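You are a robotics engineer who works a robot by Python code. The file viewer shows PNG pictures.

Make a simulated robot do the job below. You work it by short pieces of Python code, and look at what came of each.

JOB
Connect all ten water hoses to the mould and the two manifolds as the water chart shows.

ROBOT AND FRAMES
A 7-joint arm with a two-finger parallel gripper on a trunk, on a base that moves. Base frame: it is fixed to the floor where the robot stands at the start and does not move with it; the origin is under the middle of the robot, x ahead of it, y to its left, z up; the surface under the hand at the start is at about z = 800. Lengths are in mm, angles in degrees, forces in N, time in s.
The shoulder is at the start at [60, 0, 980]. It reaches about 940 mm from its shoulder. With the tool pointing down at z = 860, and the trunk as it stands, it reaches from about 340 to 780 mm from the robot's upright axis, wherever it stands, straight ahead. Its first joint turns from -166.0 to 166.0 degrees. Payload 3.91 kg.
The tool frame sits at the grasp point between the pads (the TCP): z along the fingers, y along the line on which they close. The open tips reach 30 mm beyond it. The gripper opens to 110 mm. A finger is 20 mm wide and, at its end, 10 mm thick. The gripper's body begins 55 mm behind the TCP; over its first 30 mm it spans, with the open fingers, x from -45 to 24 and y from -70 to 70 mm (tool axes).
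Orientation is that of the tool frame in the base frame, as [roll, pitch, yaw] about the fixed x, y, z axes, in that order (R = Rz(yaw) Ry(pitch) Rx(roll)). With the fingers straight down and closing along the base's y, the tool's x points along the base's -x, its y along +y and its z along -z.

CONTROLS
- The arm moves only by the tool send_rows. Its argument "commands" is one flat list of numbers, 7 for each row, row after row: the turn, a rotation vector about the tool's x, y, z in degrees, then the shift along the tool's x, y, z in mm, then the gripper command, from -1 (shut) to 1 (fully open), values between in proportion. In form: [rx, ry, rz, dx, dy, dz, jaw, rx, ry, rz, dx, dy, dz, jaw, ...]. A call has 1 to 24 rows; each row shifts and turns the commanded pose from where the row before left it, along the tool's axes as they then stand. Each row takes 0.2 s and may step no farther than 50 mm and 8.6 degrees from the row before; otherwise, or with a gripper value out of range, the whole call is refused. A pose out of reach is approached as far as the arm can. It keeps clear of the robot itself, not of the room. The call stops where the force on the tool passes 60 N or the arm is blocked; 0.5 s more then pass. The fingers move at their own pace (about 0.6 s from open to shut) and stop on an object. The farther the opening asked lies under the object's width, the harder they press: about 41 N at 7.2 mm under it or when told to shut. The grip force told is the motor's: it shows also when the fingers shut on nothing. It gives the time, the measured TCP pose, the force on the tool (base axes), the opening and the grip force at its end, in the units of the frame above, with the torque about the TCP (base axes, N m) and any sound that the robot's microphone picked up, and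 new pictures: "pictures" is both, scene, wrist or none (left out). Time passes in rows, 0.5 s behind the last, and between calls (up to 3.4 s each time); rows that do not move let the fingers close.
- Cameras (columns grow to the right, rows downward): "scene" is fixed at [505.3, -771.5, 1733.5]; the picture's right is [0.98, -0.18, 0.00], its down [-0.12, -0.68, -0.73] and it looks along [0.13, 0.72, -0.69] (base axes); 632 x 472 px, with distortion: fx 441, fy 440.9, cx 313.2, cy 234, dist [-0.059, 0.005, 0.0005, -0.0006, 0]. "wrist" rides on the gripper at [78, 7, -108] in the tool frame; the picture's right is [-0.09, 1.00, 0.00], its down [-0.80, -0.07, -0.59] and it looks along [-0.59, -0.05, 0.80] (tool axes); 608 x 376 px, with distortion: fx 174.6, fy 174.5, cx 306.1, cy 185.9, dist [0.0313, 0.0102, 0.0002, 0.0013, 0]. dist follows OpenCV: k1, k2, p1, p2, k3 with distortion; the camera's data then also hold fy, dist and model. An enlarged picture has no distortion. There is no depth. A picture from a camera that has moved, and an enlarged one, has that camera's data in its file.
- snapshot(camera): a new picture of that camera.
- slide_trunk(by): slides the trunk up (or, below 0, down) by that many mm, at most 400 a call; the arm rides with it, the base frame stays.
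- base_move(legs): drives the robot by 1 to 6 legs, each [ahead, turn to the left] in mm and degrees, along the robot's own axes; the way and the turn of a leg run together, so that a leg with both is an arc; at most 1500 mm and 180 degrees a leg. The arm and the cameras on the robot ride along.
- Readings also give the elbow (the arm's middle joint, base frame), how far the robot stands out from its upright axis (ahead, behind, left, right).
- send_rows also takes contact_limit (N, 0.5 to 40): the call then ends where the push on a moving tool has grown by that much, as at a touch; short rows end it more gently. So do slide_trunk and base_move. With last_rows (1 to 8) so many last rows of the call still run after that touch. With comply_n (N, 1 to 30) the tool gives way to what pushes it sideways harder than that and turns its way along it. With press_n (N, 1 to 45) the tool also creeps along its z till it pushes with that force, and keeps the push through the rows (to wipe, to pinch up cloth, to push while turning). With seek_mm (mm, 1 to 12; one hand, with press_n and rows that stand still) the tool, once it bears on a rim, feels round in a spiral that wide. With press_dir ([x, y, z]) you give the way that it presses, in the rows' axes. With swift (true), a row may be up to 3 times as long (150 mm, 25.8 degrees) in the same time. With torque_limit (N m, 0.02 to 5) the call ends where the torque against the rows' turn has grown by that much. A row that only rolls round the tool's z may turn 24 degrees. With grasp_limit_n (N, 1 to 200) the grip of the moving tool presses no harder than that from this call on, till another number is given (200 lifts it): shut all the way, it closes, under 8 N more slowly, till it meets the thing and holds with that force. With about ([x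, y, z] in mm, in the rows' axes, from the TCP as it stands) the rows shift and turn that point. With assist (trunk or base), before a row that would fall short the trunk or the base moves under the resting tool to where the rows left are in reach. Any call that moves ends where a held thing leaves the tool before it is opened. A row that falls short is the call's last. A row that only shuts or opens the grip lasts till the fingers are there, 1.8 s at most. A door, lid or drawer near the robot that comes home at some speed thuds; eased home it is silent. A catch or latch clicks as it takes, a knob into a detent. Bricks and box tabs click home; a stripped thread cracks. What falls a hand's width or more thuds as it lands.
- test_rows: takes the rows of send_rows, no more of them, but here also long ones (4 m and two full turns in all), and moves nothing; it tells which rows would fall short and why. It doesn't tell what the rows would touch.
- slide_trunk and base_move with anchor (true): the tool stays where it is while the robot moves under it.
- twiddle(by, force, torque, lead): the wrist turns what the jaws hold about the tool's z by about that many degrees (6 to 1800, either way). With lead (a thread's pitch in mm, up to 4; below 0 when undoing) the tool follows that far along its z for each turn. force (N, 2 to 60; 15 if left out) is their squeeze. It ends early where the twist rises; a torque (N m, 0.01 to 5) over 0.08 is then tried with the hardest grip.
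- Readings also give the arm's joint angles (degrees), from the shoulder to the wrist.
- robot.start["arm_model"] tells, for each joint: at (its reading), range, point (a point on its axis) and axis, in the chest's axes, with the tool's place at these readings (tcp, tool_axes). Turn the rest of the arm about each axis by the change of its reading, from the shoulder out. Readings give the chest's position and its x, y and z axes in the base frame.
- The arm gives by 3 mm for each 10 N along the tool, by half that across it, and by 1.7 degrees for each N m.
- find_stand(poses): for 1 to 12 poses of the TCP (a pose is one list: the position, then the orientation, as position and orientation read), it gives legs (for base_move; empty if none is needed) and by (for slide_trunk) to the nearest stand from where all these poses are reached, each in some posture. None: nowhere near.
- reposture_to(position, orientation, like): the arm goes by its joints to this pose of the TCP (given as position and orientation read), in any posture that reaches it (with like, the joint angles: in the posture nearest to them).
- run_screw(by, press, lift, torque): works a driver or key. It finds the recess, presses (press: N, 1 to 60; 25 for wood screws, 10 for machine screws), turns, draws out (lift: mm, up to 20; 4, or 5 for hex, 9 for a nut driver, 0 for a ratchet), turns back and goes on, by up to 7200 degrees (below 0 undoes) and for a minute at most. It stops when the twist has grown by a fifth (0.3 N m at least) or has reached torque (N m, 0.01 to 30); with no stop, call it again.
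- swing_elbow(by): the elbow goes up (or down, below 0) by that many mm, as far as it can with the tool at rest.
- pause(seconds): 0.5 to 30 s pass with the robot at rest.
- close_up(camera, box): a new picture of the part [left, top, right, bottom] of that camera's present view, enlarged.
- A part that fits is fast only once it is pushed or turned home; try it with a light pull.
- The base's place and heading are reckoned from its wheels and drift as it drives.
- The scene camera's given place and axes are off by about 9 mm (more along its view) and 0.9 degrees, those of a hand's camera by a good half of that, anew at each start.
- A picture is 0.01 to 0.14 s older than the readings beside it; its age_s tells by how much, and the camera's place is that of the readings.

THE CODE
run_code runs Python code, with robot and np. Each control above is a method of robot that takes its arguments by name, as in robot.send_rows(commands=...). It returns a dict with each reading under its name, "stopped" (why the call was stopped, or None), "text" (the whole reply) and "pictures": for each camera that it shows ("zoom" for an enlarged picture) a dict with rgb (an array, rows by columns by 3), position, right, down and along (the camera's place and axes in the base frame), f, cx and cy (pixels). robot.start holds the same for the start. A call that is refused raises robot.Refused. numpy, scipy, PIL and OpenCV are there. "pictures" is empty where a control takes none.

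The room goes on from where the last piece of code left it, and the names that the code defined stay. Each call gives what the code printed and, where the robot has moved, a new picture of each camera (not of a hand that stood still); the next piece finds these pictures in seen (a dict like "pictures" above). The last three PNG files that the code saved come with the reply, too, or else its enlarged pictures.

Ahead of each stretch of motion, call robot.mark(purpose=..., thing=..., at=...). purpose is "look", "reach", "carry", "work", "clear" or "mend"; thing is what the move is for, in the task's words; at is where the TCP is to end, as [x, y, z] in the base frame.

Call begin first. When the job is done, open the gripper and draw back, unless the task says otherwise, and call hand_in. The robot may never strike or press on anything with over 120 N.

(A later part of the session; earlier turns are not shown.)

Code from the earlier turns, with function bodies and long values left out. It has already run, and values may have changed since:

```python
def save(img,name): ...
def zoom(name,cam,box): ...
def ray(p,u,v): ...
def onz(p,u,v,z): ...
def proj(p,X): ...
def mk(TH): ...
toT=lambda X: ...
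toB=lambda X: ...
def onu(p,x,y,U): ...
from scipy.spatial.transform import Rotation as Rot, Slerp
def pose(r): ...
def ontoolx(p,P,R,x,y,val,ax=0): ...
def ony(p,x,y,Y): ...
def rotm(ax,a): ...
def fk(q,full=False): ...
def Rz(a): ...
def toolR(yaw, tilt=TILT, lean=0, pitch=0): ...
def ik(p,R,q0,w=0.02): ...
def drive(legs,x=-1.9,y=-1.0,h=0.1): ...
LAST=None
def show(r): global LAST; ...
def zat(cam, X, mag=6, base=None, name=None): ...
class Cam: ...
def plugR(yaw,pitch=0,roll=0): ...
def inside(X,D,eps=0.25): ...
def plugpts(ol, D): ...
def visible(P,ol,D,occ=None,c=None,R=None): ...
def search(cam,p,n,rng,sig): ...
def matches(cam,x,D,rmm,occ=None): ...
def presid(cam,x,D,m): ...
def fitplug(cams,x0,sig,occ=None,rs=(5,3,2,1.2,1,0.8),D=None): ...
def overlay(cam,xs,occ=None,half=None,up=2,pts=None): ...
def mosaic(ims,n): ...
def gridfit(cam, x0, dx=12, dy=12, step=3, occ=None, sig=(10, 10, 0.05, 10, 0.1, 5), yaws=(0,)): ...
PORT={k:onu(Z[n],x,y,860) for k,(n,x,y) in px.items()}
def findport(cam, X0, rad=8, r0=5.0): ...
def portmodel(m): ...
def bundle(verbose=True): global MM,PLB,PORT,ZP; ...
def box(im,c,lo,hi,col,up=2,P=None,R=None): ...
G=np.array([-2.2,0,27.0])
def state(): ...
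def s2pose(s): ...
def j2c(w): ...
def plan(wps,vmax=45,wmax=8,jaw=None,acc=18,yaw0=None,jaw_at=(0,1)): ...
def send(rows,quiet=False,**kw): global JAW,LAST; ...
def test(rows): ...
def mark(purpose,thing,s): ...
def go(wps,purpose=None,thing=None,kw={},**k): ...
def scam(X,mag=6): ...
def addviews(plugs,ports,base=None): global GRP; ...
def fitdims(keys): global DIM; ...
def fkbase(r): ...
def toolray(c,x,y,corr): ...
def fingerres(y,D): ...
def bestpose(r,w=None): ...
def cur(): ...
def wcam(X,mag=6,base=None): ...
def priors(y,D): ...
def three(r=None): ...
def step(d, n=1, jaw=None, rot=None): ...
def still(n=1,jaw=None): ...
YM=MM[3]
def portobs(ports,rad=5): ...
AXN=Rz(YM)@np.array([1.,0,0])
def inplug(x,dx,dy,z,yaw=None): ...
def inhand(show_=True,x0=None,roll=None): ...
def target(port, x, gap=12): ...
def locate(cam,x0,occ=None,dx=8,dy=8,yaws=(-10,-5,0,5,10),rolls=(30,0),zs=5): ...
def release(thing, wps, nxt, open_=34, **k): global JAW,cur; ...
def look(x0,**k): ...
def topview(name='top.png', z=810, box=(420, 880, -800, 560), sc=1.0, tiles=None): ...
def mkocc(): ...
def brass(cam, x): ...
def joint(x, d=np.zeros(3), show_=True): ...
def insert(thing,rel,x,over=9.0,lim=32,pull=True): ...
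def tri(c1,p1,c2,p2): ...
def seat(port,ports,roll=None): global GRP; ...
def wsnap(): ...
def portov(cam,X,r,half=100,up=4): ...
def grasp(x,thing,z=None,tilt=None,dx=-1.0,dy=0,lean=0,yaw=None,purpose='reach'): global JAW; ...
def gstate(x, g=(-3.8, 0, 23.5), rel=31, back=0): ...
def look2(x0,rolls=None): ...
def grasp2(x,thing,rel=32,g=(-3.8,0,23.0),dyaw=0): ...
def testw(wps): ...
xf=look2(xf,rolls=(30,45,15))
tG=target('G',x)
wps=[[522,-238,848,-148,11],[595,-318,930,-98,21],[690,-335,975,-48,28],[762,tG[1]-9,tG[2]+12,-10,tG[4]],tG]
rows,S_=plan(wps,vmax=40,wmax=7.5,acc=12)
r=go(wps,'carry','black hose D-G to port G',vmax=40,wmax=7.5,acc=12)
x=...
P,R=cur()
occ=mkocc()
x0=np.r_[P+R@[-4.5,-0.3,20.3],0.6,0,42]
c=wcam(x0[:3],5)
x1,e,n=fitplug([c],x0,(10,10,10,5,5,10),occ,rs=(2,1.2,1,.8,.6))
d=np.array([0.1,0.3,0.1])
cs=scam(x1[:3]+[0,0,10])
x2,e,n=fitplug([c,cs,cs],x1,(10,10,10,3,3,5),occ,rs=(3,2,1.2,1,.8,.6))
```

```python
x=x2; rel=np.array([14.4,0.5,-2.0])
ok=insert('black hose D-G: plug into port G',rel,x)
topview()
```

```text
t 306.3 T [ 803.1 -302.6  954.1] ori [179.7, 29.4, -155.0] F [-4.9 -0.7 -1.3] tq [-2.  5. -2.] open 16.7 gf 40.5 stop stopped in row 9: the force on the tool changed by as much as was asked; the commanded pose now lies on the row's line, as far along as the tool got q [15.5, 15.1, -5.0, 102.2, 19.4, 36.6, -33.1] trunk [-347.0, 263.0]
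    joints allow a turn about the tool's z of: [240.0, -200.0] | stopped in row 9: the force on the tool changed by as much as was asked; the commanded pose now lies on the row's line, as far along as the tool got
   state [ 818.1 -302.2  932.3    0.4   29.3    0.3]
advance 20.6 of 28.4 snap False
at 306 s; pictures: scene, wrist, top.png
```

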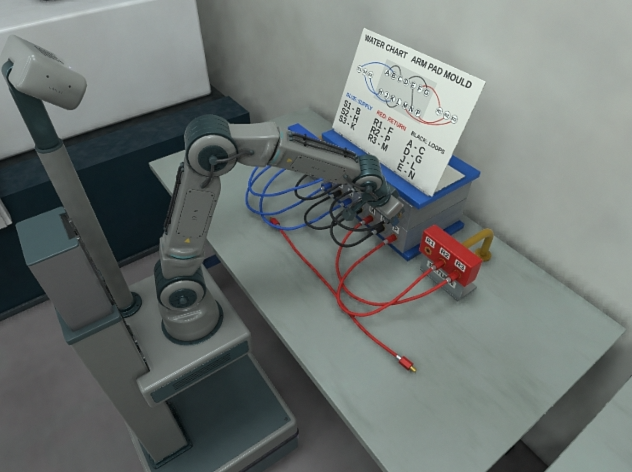

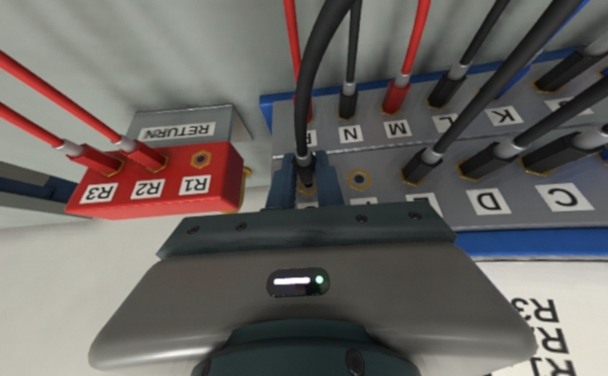

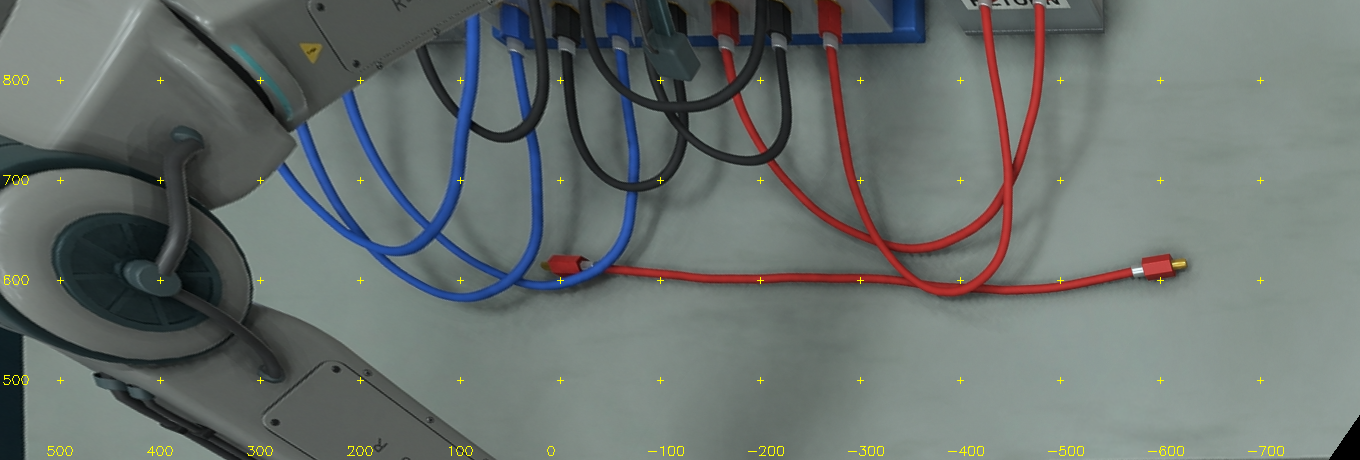

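```python
P,R=cur(); occ=mkocc()
x0=np.r_[P+R@[-3.9,-0.2,18.8],0.6,0,35]
c=wcam(x0[:3],5); 
best=None
for ro in (25,35,45):
  for dx in (0,2,4):
    xi=x0.copy(); xi[5]=ro; xi[0]-=dx
    x1,e,n=fitplug([c],xi,(10,10,10,5,5,10),occ,rs=(2,1.2,1,.8,.6)); print(x1,round(e,2),n,R.T@(x1[:3]-P))
    if best is None or e/n<best[0]: best=(e/n,x1)
x1=best[1]
cs=scam(x1[:3]+[0,0,10]); cs.o=cs.o+d
save(mosaic([overlay(c,[x1],occ,half=350),overlay(cs,[x1],occ,half=350,up=3)],2),'o1.png')
print(PORT['G'],LAST['text'])
```

```text
[ 809.1 -302.2  943.1    1.1    2.4   32.4] 0.61 52 [ 0.3  0.1 13.2]
[ 807.4 -302.3  943.7    0.7    2.6   31.1] 0.89 52 [ 1.5 -0.  11.8]
[ 808.9 -302.3  940.9    0.9   -2.3   29.7] 0.58 51 [ 1.5 -0.1 15. ]
[ 806.1 -302.   944.5    1.2    2.4   42.4] 1.06 57 [ 2.3  0.3 10.5]
[ 805.2 -302.   944.9    1.1    2.2   43.1] 1.04 57 [2.8 0.3 9.7]
[ 806.5 -302.6  941.8   -0.    -2.2   40.1] 0.66 51 [ 3.3 -0.3 13. ]
[ 808.3 -301.9  943.5    1.6    2.2   41.2] 0.5 51 [ 0.8  0.3 12.5]
[ 805.7 -302.   944.6    1.1    2.4   42.9] 1.04 59 [ 2.5  0.3 10.2]
[ 805.9 -302.4  942.1    0.2   -2.3   40.2] 0.63 54 [ 3.6 -0.1 12.5]
[ 837.6 -301.3  942.4] t: 306.3
position: [856.0, 62.2, 954.1]
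orientation: [179.7, 29.4, -155.0]
contact_force: [-4.1, -2.7, -1.3]
ft_torque: [-0.04, 0.04, -0.02]
opening: 16.7
gripper_force: 40.5
joint angles: [15.5, 15.1, -5.0, 102.2, 19.4, 36.6, -33.1]
elbow: [440.1, -5.9, 1259.5]
joints allow a turn about the tool's z of: [240.0, -200.0]
trunk travel left (down, up): [-347.0, 263.0]
robot x, y, heading: [251.0, -48.6, 25.0]
stands out: [620.0, 250.0, 258.0, 258.0]
chest position: [249.1, -48.4, 901.9]
chest axes: [[0.9065, 0.4221, 0.0004], [-0.4221, 0.9065, 0.0], [-0.0003, -0.0002, 1.0]]
stopped in row 9: the force on the tool changed by as much as was asked; the commanded pose now lies on the row's line, as far along as the tool got
at 306 s; pictures: o1.png
```

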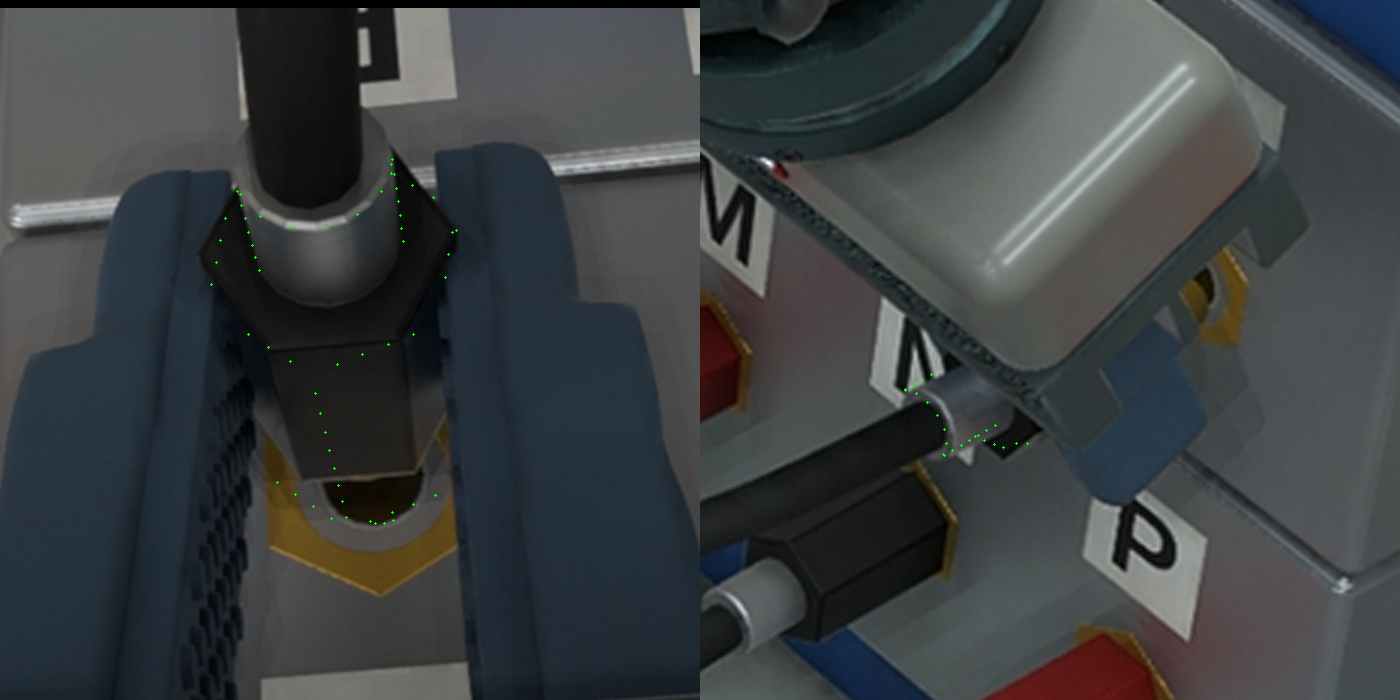

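```python
res=[]
for ro in (57,60,63):
  for pt in (-6,-3,0):
    xi=np.r_[808.5,-302.2,941,0.8,pt,ro]
    x1,e,n=fitplug([c],xi,(10,10,10,5,5,10),occ,rs=(2,1.2,1,.8,.6)); print(x1,round(e,2),n,R.T@(x1[:3]-P), 'tip',x1[:3]+28*plugR(*x1[3:6])[:,0])
    res.append((e/n,x1))
x1=min(res,key=lambda a:a[0])[1]
save(mosaic([overlay(c,[x1],occ,half=350),overlay(cs,[x1],None,half=350,up=3)],2),'o1.png')
new,ims=portobs(['G','F','R1']); save(mosaic(ims,5),'o2.png')
```

```text
[ 808.9 -302.5  940.6    0.3   -3.    59.4] 0.36 64 [ 1.7 -0.3 15.3] tip [ 836.8 -302.4  939.1]
[ 809.  -302.5  940.5    0.3   -2.9   59.5] 0.38 64 [ 1.7 -0.3 15.3] tip [ 836.9 -302.4  939.1]
[ 809.  -302.5  940.5    0.3   -2.9   59.4] 0.38 64 [ 1.7 -0.3 15.4] tip [ 836.9 -302.4  939.1]
[ 808.9 -302.5  940.6    0.3   -3.    59.5] 0.37 64 [ 1.7 -0.3 15.3] tip [ 836.8 -302.4  939.1]
[ 809.  -302.5  940.5    0.3   -2.9   59.5] 0.38 64 [ 1.7 -0.3 15.3] tip [ 836.9 -302.4  939.1]
[ 809.1 -302.6  940.4    0.4   -2.1   59.5] 0.74 65 [ 1.7 -0.3 15.5] tip [ 837.  -302.4  939.4]
[ 808.9 -302.5  940.6    0.3   -3.    59.6] 0.4 64 [ 1.7 -0.3 15.3] tip [ 836.9 -302.4  939.1]
[ 809.  -302.5  940.5    0.3   -2.9   59.6] 0.4 64 [ 1.7 -0.3 15.3] tip [ 836.9 -302.4  939.1]
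[ 809.1 -302.6  940.4    0.4   -2.1   59.5] 0.73 65 [ 1.7 -0.3 15.5] tip [ 837.  -302.3  939.4]
G [ 0.  -0.4 -0.3] 4.99 0.1 ; F [ 0.  -0.4 -0.2] 4.93 0.05 ; R1 [ 0.  -0.3 -0.1] 4.85 0.04 ;
at 306 s; pictures: o1.png, o2.png
```

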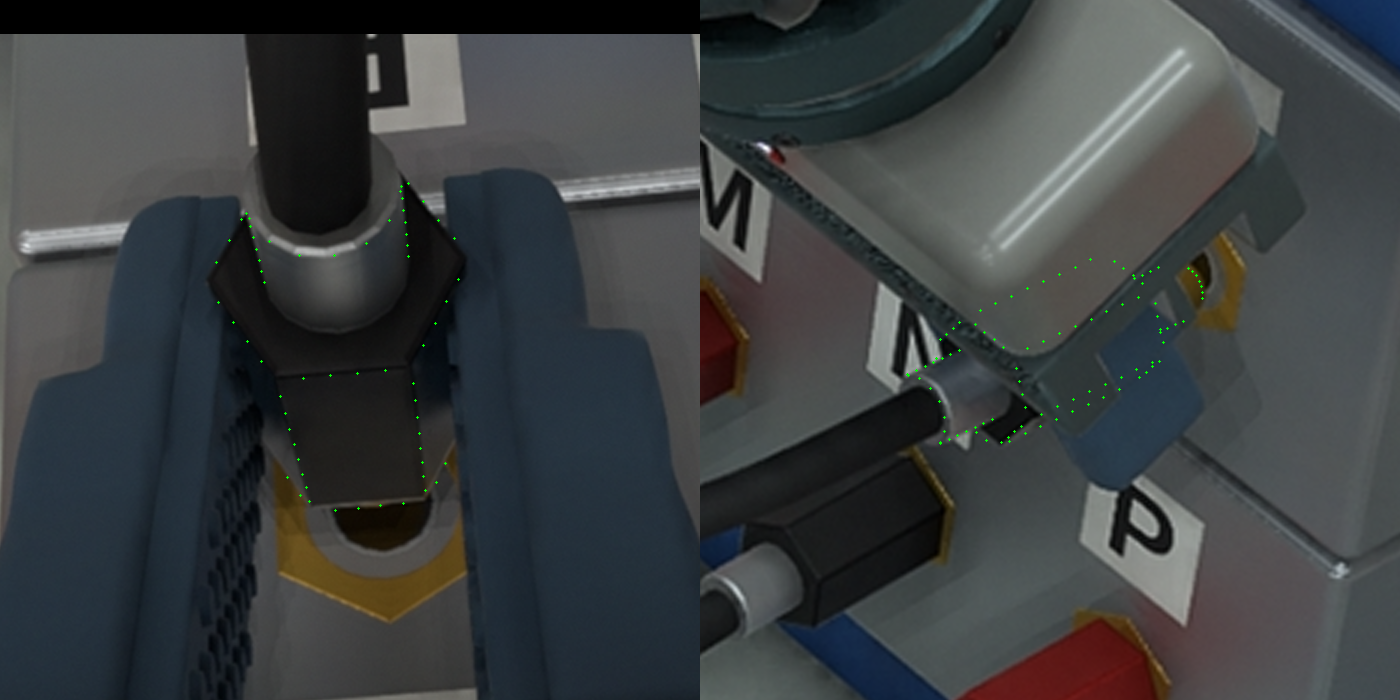

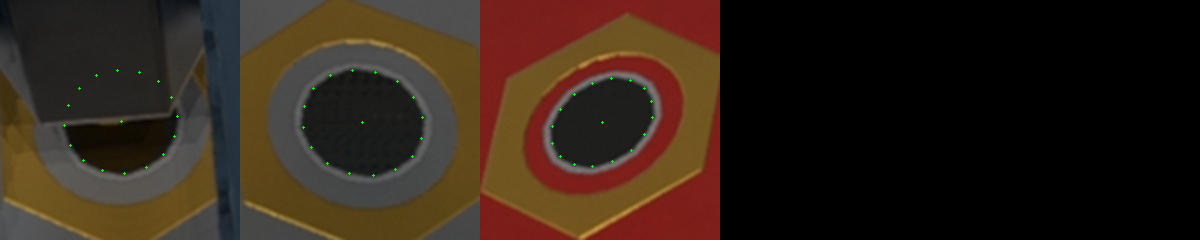

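```python
P,R=cur(); s=state()
gk=np.array([1.0,-0.3,16.2]); axk=R.T@plugR(*x1[3:6])[:,0]
ax=R@axk; tip=P+R@gk+28*ax; print('tip',tip)
dR=Rot.from_rotvec(np.cross(ax,AXN)).as_matrix()
P2=tip+dR@(P-tip)+np.array([-6.5,0.7,3.3]); R2=dR@R
mark('mend','black hose D-G: plug that met the rim of port G',[*(P2+R2@G),0.9,32.3,0])
rows=[];Pp,Rp=P,R
for f,off in ((.4,[-1.5,0,0]),(1,[0,0,0])):
    Ri=Rot.from_rotvec(np.cross(ax,AXN)*f).as_matrix()@R; Pi=P+(P2-P)*f+off
    rows.append([*np.degrees(Rot.from_matrix(Rp.T@Ri).as_rotvec()),*(Rp.T@(Pi-Pp)),j2c(0)]); Pp,Rp=Pi,Ri
r=send(rows)
P,R=cur(); occ=mkocc(); new,ims=portobs(['G','F','R1'])
x0=np.r_[P+R@[1.7,-0.3,15.3],0.9,0,59.5]; c=wcam(x0[:3],5)
x1,e,n=fitplug([c],x0,(10,10,10,5,5,10),occ,rs=(2,1.2,1,.8,.6)); print(x1,round(e,2),n,R.T@(x1[:3]-P),'tip',x1[:3]+28*plugR(*x1[3:6])[:,0])
cs=scam(x1[:3]+[0,0,10])
xx=x1.copy(); xx[:3]+=R@[-0.7,0,0.9]
save(mosaic([overlay(c,[xx],occ,half=350),overlay(cs,[xx],None,half=350,up=3)],2),'o1.png')
```

```text
tip [ 837.9 -302.4  938.7]
t 307.3 T [ 797.1 -304.2  955.5] ori [179.7, 32.7, -154.1] F [ 0.3 -0.9 -1. ] tq [-5.  1. -2.] open 16.7 gf 41.4 stop None q [17.9, 13.2, -3.2, 105.5, 23.8, 32.7, -38.7] trunk [-347.0, 263.0]
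    joints allow a turn about the tool's z of: [240.0, -200.0]
   state [ 813.4 -303.7  935.5    1.1   32.8    0.2]
G [ 0.  -0.2  0.3] 4.89 0.11 ; F [ 0.  -0.2  0.3] 4.92 0.05 ; R1 [0.  0.  0.6] 4.85 0.04 ; 
[ 803.7 -304.2  943.3    1.2    0.4   59.7] 0.43 64 [ 1.8 -0.2 15.2] tip [ 831.7 -303.6  943.5]
at 307 s; pictures: scene, wrist, o1.png
```

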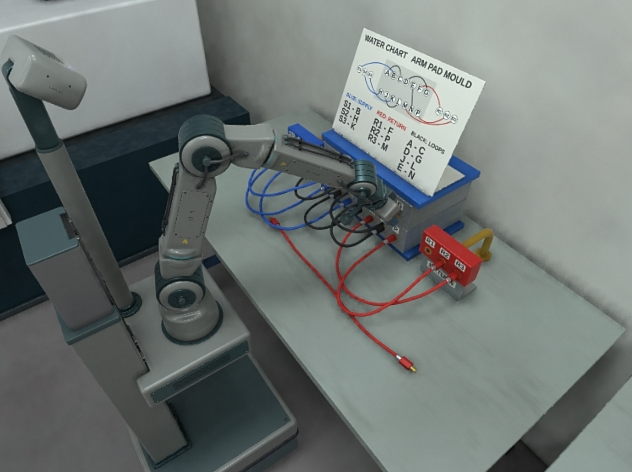

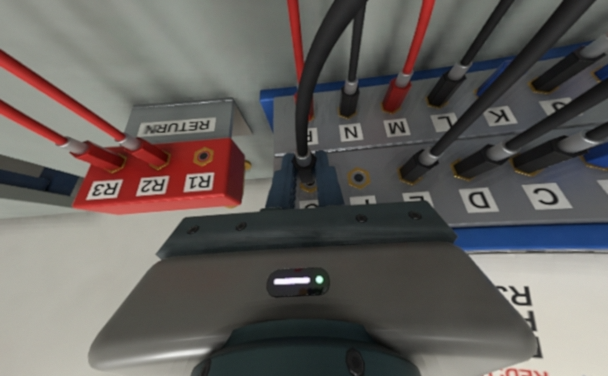

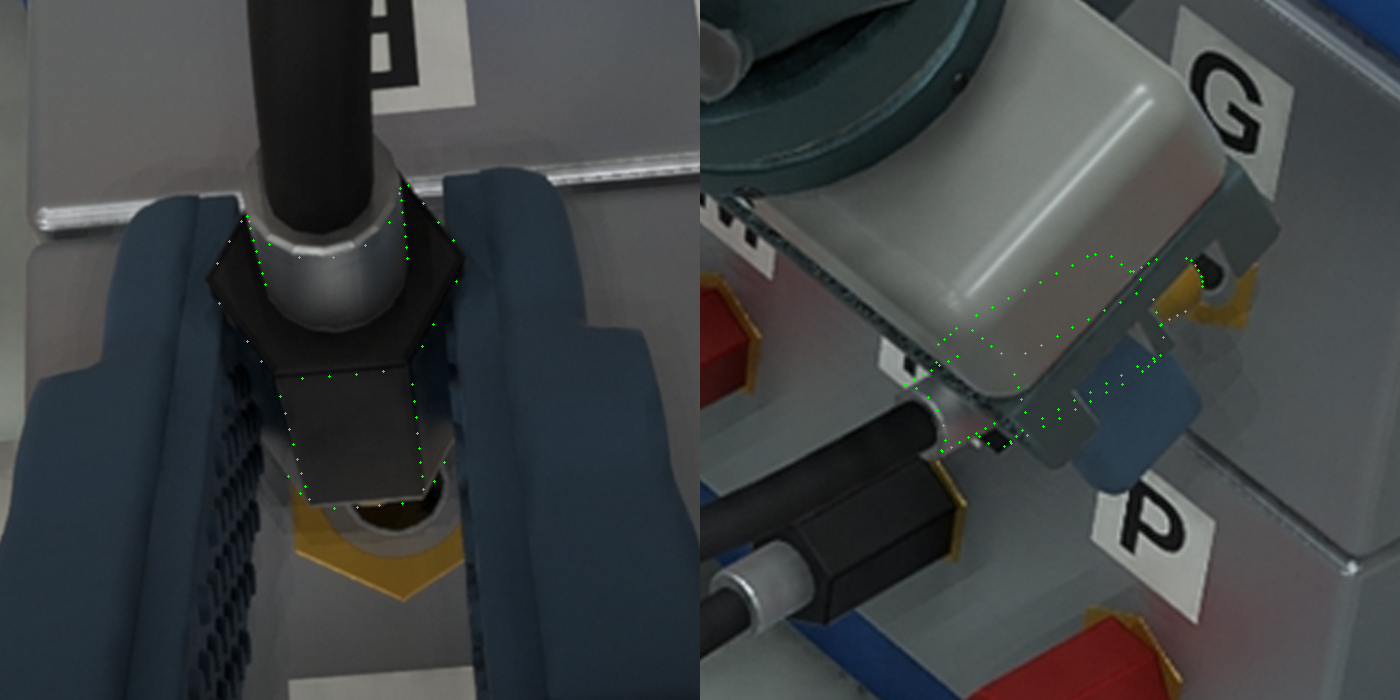

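```python
def tipnow(port,others,g0,ro,corr=(-0.7,0,0.9),pitch=0):
    P,R=cur(); occ=mkocc(); new,ims=portobs([port]+others)
    x0=np.r_[P+R@g0,YM,pitch,ro]; c=wcam(x0[:3],5)
    x1,e,n=fitplug([c],x0,(10,10,10,5,5,10),occ,rs=(2,1.2,1,.8,.6)); print(x1,round(e,2),n,R.T@(x1[:3]-P))
    xx=x1.copy(); xx[:3]+=R@corr; tip=xx[:3]+28*plugR(*xx[3:6])[:,0]; print('port-tip',PORT[port]-tip)
    cs=scam(x1[:3]+[0,0,10]); save(mosaic([overlay(c,[xx],occ,half=350),overlay(cs,[xx],None,half=350,up=3)],2),'o1.png')
    return xx
s=state(); mark('mend','black hose D-G: plug into port G',[s[0]+15,s[1]+2,*s[2:]])
r=send(step([2.0,2.1,-0.2],1))
xx=tipnow('G',['F','R1'],[1.8,-0.2,15.2],59.6)
```

```text
t 308.7 T [ 799.8 -300.4  956.3] ori [179.7, 32.7, -154.1] F [ 0.1 -0.8 -0.2] tq [ 1. -0. -2.] open 16.7 gf 40.5 stop None q [17.4, 13.2, -3.3, 105.3, 23.3, 32.7, -37.8] trunk [-347.0, 263.0]
    joints allow a turn about the tool's z of: [240.0, -200.0]
   state [ 815.1 -299.9  935.8    1.1   32.8    0.3]
G [ 0.   0.2 -2.6] 6.8 0.41 BAD; F [ 0.   0.  -0.6] 4.93 0.05 ; R1 [ 0.   0.1 -0.6] 4.85 0.05 ; 
[ 805.3 -300.4  943.7    1.     0.4   59.2] 0.31 64 [ 1.8 -0.3 15. ]
port-tip [ 3.3 -1.4 -1.1]
at 309 s; pictures: scene, wrist, o1.png
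```

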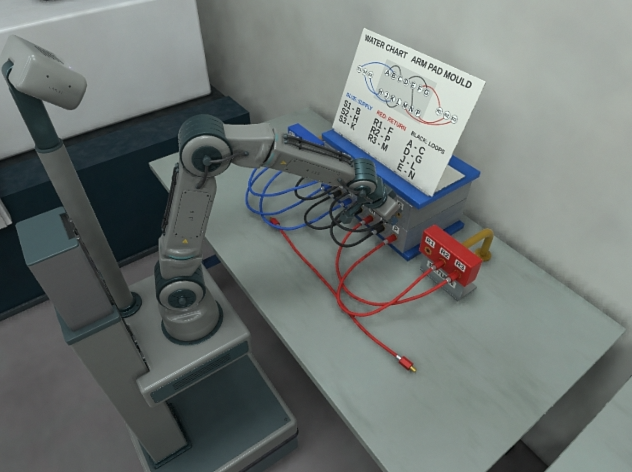

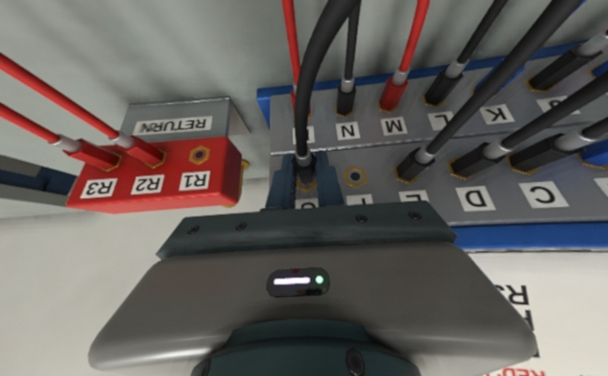

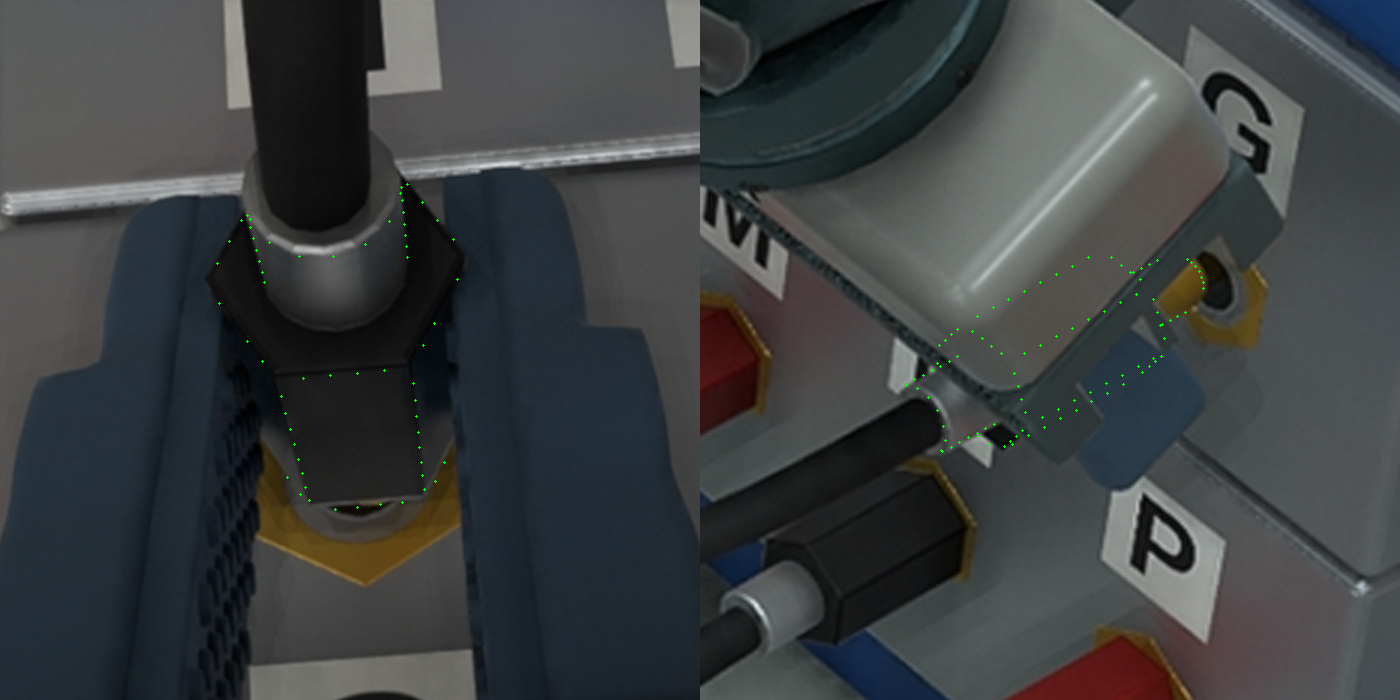

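```python
s=state(); mark('mend','black hose D-G: plug into port G',[s[0]+14,s[1]-1,s[2]-1,*s[3:]])
r=send(step([1.2,-1.1,-1.0],1)+step(AXN*14,5),contact_limit=16)
xx=tipnow('G',['F','R1'],[1.8,-0.2,15.2],59.6)
```

```text
t 310.4 T [ 809.8 -302.5  956.1] ori [179.8, 32.6, -154.0] F [-8.8 -0.7 -0.6] tq [-1. 10.  2.] open 16.7 gf 41.1 stop None q [16.8, 15.1, -3.5, 102.9, 22.6, 33.3, -36.8] trunk [-347.0, 263.0]
    joints allow a turn about the tool's z of: [240.0, -200.0]
   state [ 826.2 -302.1  935.3    1.2   32.6    0.1]
G [ 0.  -1.8  0.3] 6.33 0.35 BAD; F [ 0.  -0.9 -0.3] 4.94 0.05 ; R1 [ 0.  -1.2  0.4] 4.86 0.04 ; 
[ 816.4 -302.6  943.1    1.1    0.1   59.5] 0.36 64 [ 1.8 -0.3 15.1]
port-tip [-7.9  0.8 -0.4]
at 310 s; pictures: scene, wrist, o1.png
```

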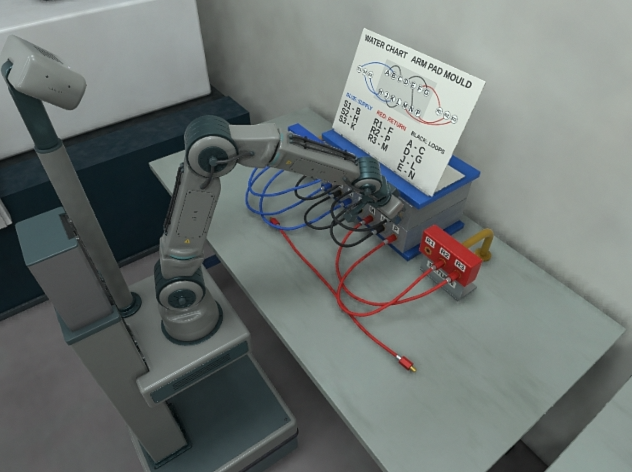

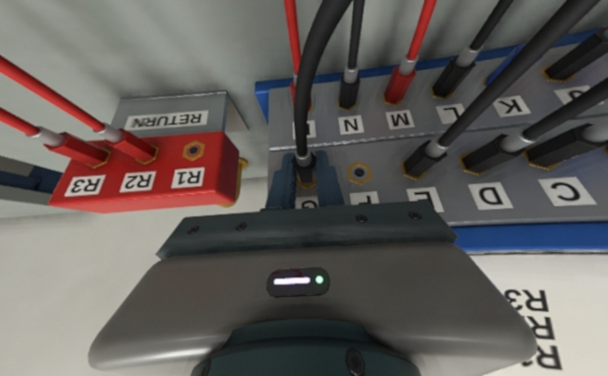

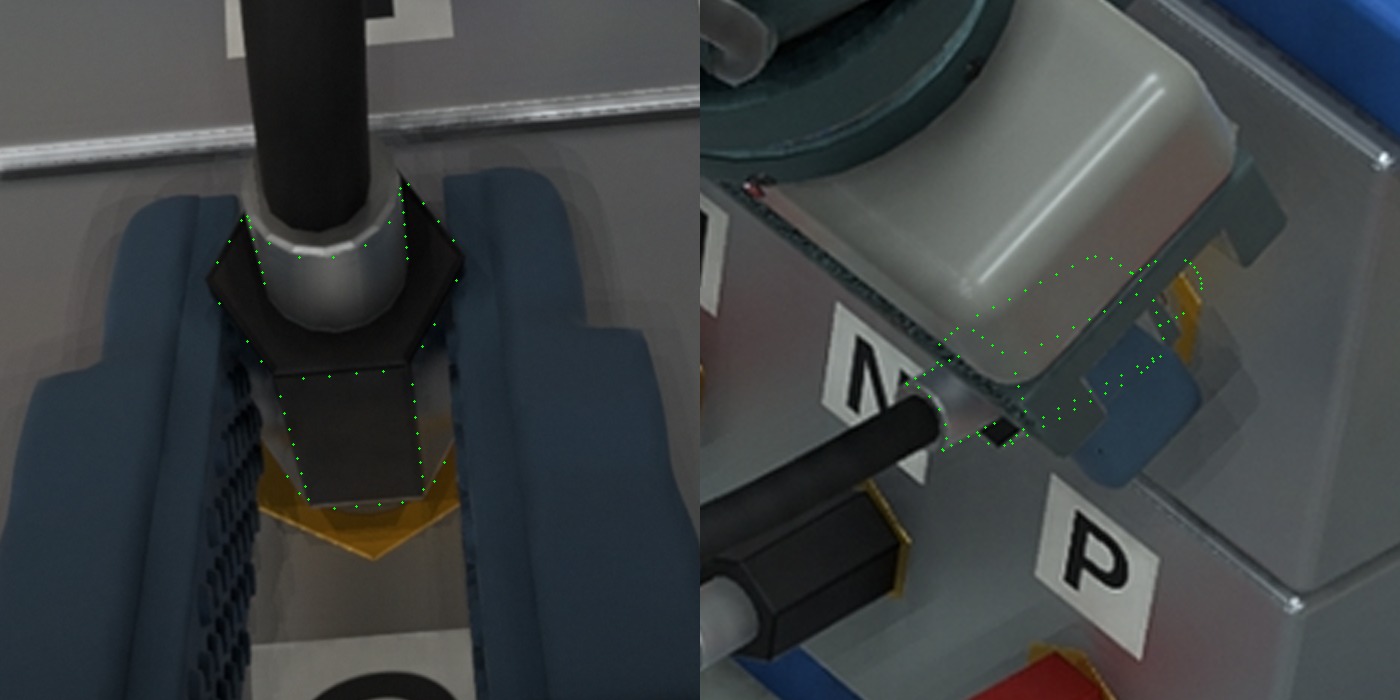

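```python
s=state(); mark('work','black hose D-G: plug into port G',[s[0]+5,*s[1:]])
r=send(step(AXN*9,4),contact_limit=15)
xx=tipnow('G',['F','R1'],[1.8,-0.2,15.2],59.6)
```

```text
t 311.4 T [ 813.5 -301.9  956.4] ori [179.8, 32.3, -154.2] F [-20.3   1.1   2.5] tq [ 1. 25. -2.] open 16.7 gf 41.7 stop None q [16.4, 15.8, -3.7, 101.9, 21.9, 33.7, -35.8] trunk [-347.0, 263.0]
    joints allow a turn about the tool's z of: [230.0, -200.0]
   state [ 830.1 -301.6  935.1    1.    32.3    0.1]
G [0.  3.1 4.9] 4.61 0.41 BAD; F [ 0.  -0.5 -0.2] 4.94 0.05 ; R1 [ 0.  -0.7 -0.5] 4.89 0.05 ; 
[ 820.3 -302.   943.     0.9   -0.2   59.5] 0.41 64 [ 1.9 -0.3 15.1]
port-tip [-11.7   0.3  -0.1]
at 311 s; pictures: scene, wrist, o1.png
```

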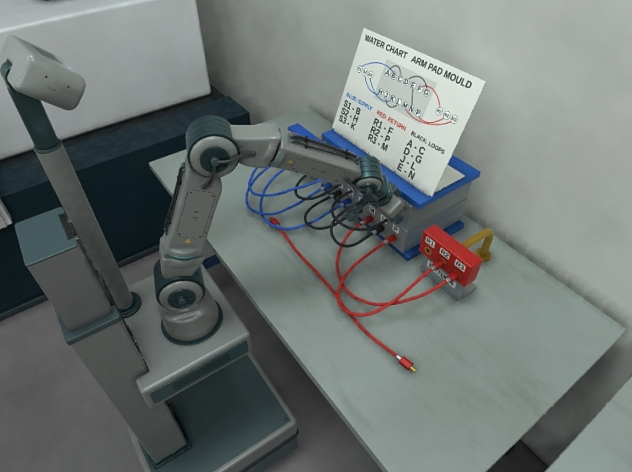

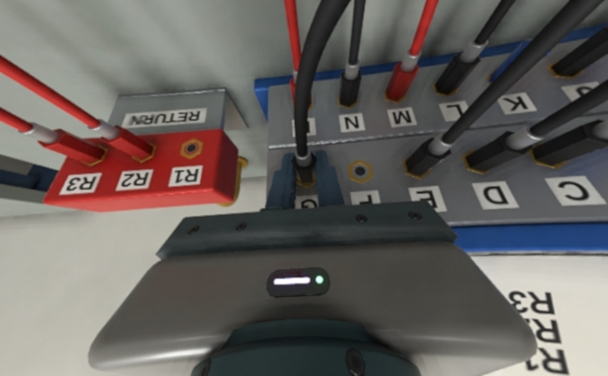

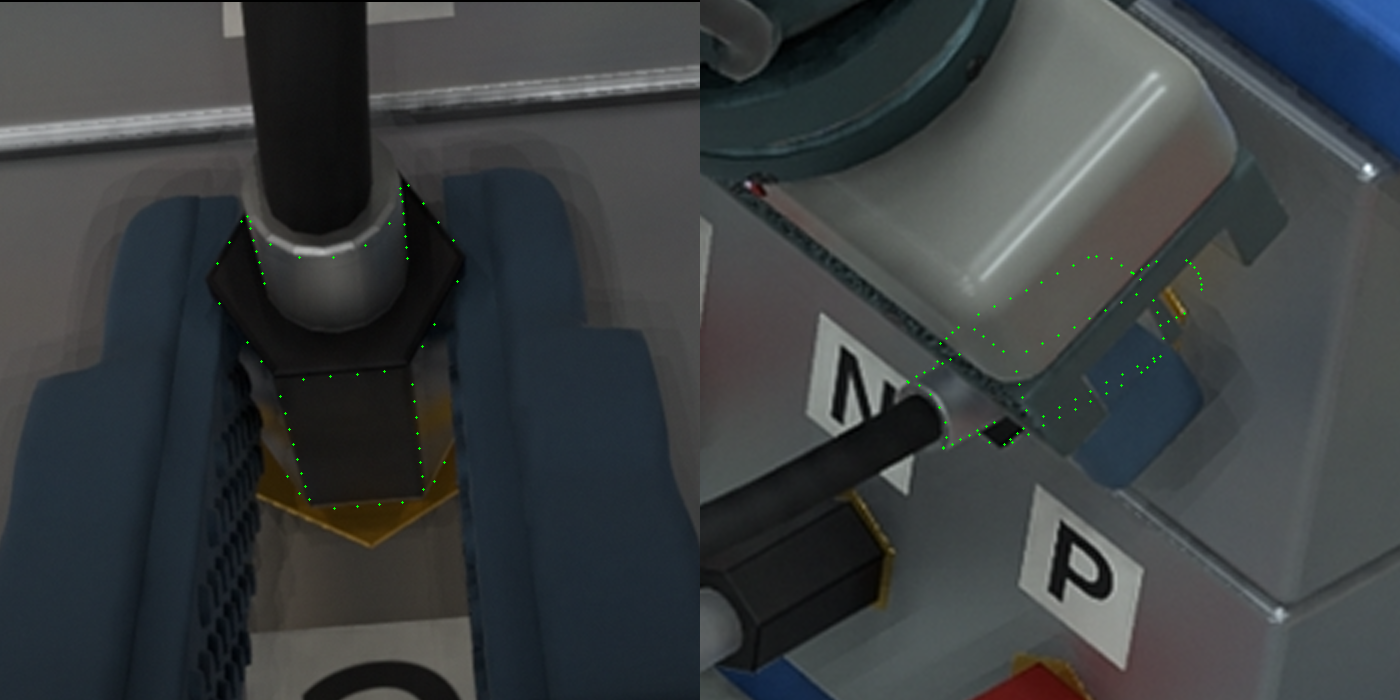

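```python
s=state(); mark('work','black hose D-G: plug into port G',[s[0]+2,*s[1:]])
r=send(step(AXN*5.5,3),contact_limit=14)
xx=tipnow('G',['F','R1'],[1.8,-0.2,15.2],59.6)
```

```text
t 312.2 T [ 813.7 -301.9  956.6] ori [179.7, 31.8, -154.4] F [-32.3   1.3   0.9] tq [ 6. 47. -4.] open 16.7 gf 40.9 stop None q [16.1, 16.2, -4.0, 101.2, 21.4, 34.5, -35.1] trunk [-347.0, 263.0]
    joints allow a turn about the tool's z of: [230.0, -200.0]
   state [ 830.4 -301.8  935.7    0.9   31.8    0.3]
G [ 0.  -4.4 -4.9] 4.8 0.58 BAD; F [ 0.  -0.8  0.4] 4.92 0.05 ; R1 [ 0.  -0.7  0.2] 4.87 0.05 ; 
[ 820.6 -302.2  943.7    0.8   -0.7   59.6] 0.43 64 [ 1.9 -0.3 15. ]
port-tip [-12.1   0.5  -0.5]
at 312 s; pictures: scene, wrist, o1.png
```

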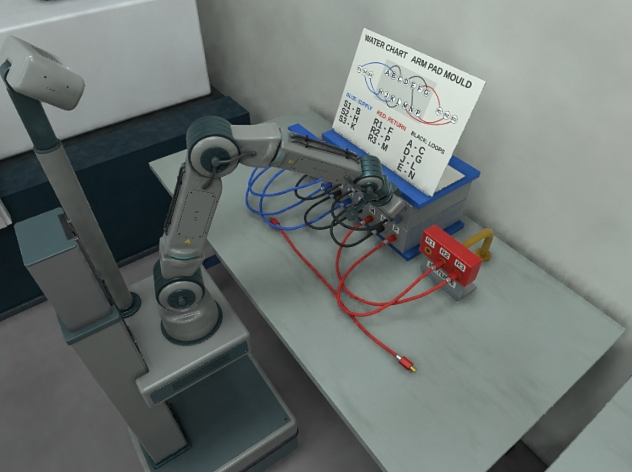

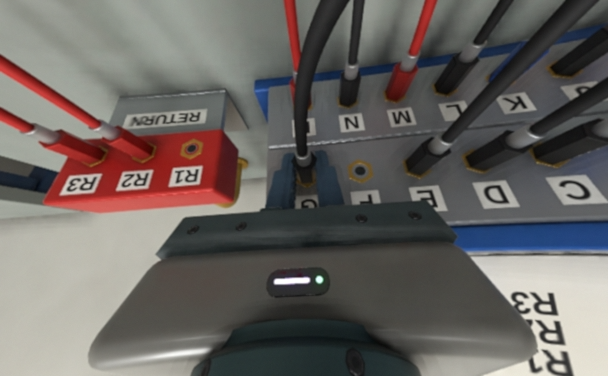

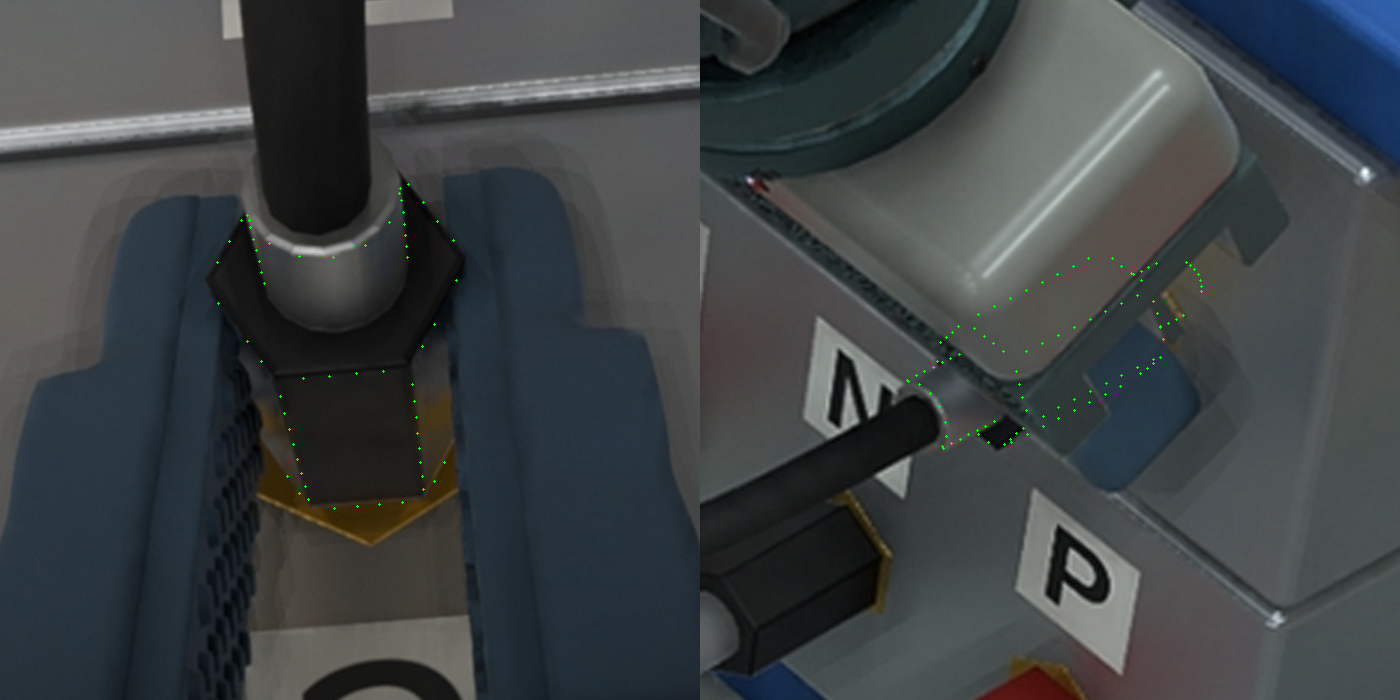

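```python
s=state(); mark('mend','black hose D-G: grip farther back on the plug in port G',[s[0]-9,*s[1:]])
r=send(step(-AXN*13,3)+still(2))
xx=tipnow('G',['F','R1'],[1.8,-0.2,15.2],59.6)
```

```text
t 313.3 T [ 813.2 -301.7  956. ] ori [-179.9, 33.1, -154.3] F [ 0.1 -0.   2.3] tq [ -3.   3. -10.] open 16.7 gf 40.9 stop None q [16.8, 15.2, -3.4, 102.9, 22.6, 32.5, -36.7] trunk [-347.0, 263.0]
    mean force: [-1.03, -0.94, 3.4] | joints allow a turn about the tool's z of: [240.0, -200.0]
   state [ 830.6 -301.9  935.5    0.9   33.1   -0.1]
G [ 0.  -4.1 -4.1] 5.38 0.44 BAD; F [ 0.  -1.   0.5] 4.91 0.05 ; R1 [ 0.  -0.7  0.7] 4.86 0.05 ; 
[ 820.6 -302.3  943.2    0.8    0.6   59.3] 0.42 64 [ 1.9 -0.3 15.1]
port-tip [-12.1   0.6  -0.7]
at 313 s; pictures: scene, wrist, o1.png
```

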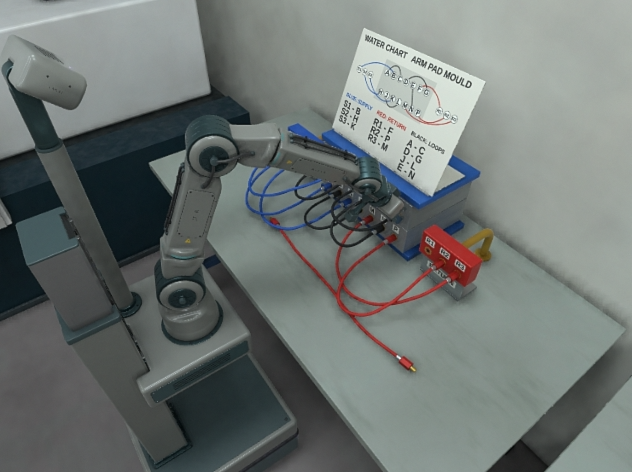

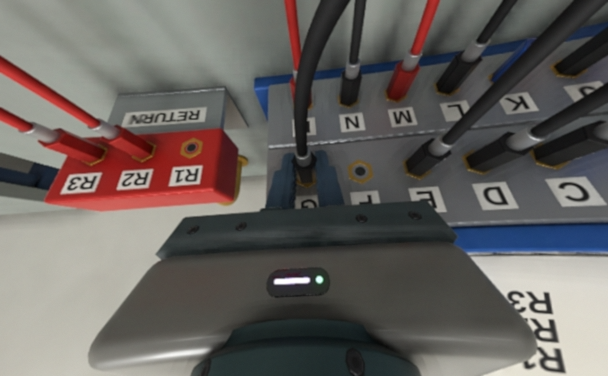

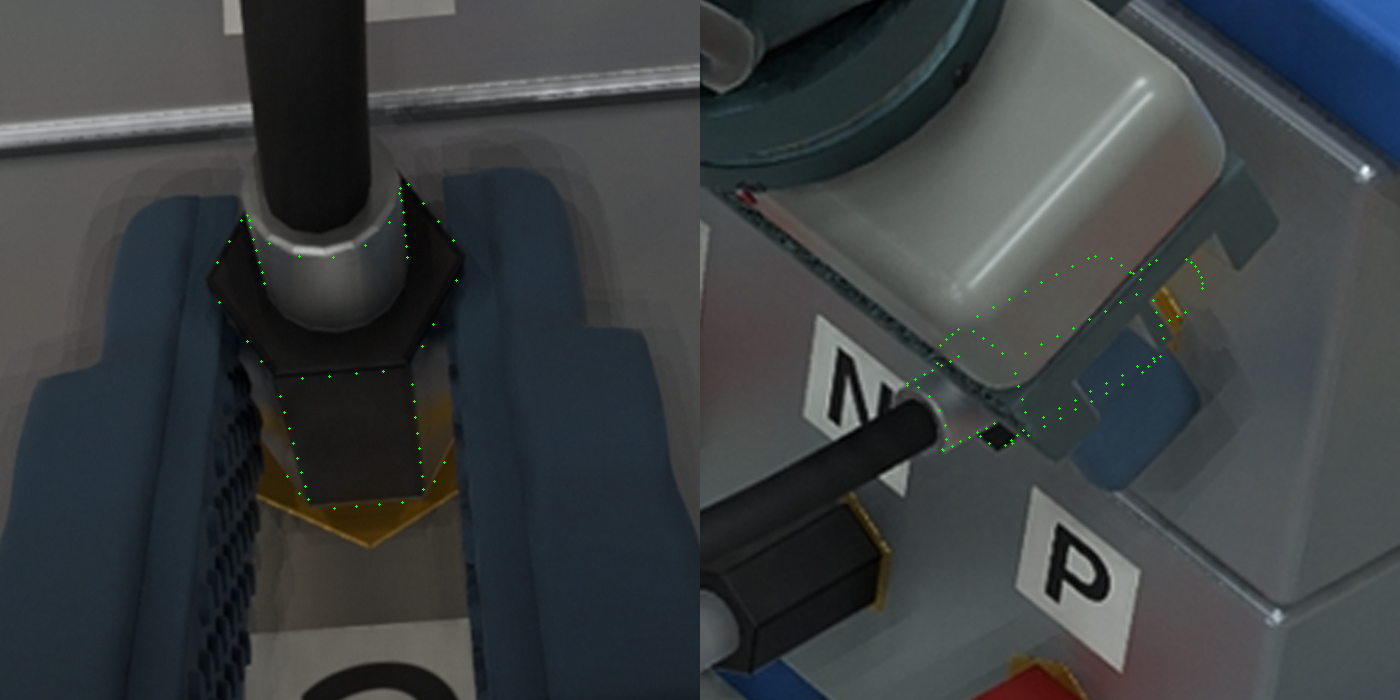

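```python
P,R=cur()
rows=step([-0.3,-0.3,1.1],1)+still(1,27)+step([-7,0,1.5],1,jaw=27)+still(1,27)+still(1,0)+still(1,0)
r=send(rows)
P,R=cur(); g0=R.T@(np.array([820.6,-302,943])-P); print(g0)
xx=tipnow('G',['F','R1'],g0,59.6)
```

```text
t 315.2 T [ 804.8 -301.1  957.4] ori [-179.9, 33.1, -154.3] F [-2.8 -0.6  0.3] tq [-4.  1. -8.] open 16.7 gf 41.2 stop None q [17.0, 14.0, -3.4, 104.4, 22.7, 32.2, -36.9] trunk [-347.0, 263.0]
    mean force: [-0.97, -0.8, 0.04] | joints allow a turn about the tool's z of: [240.0, -200.0]
   state [ 820.8 -300.9  936.2    0.8   33.    -0.1]
[-5.7 -1.1 21.2]
G [ 0.  -3.5 -5.1] 4.67 1.03 BAD; F [ 0.   0.1 -0.2] 4.95 0.05 ; R1 [ 0.  -0.5 -0.3] 4.88 0.05 ; 
[ 818.9 -301.2  943.1    0.2    0.5   59.5] 0.3 58 [-4.3 -0.2 20.1]
port-tip [-10.3  -0.2  -0.6]
at 315 s; pictures: scene, wrist, o1.png
```

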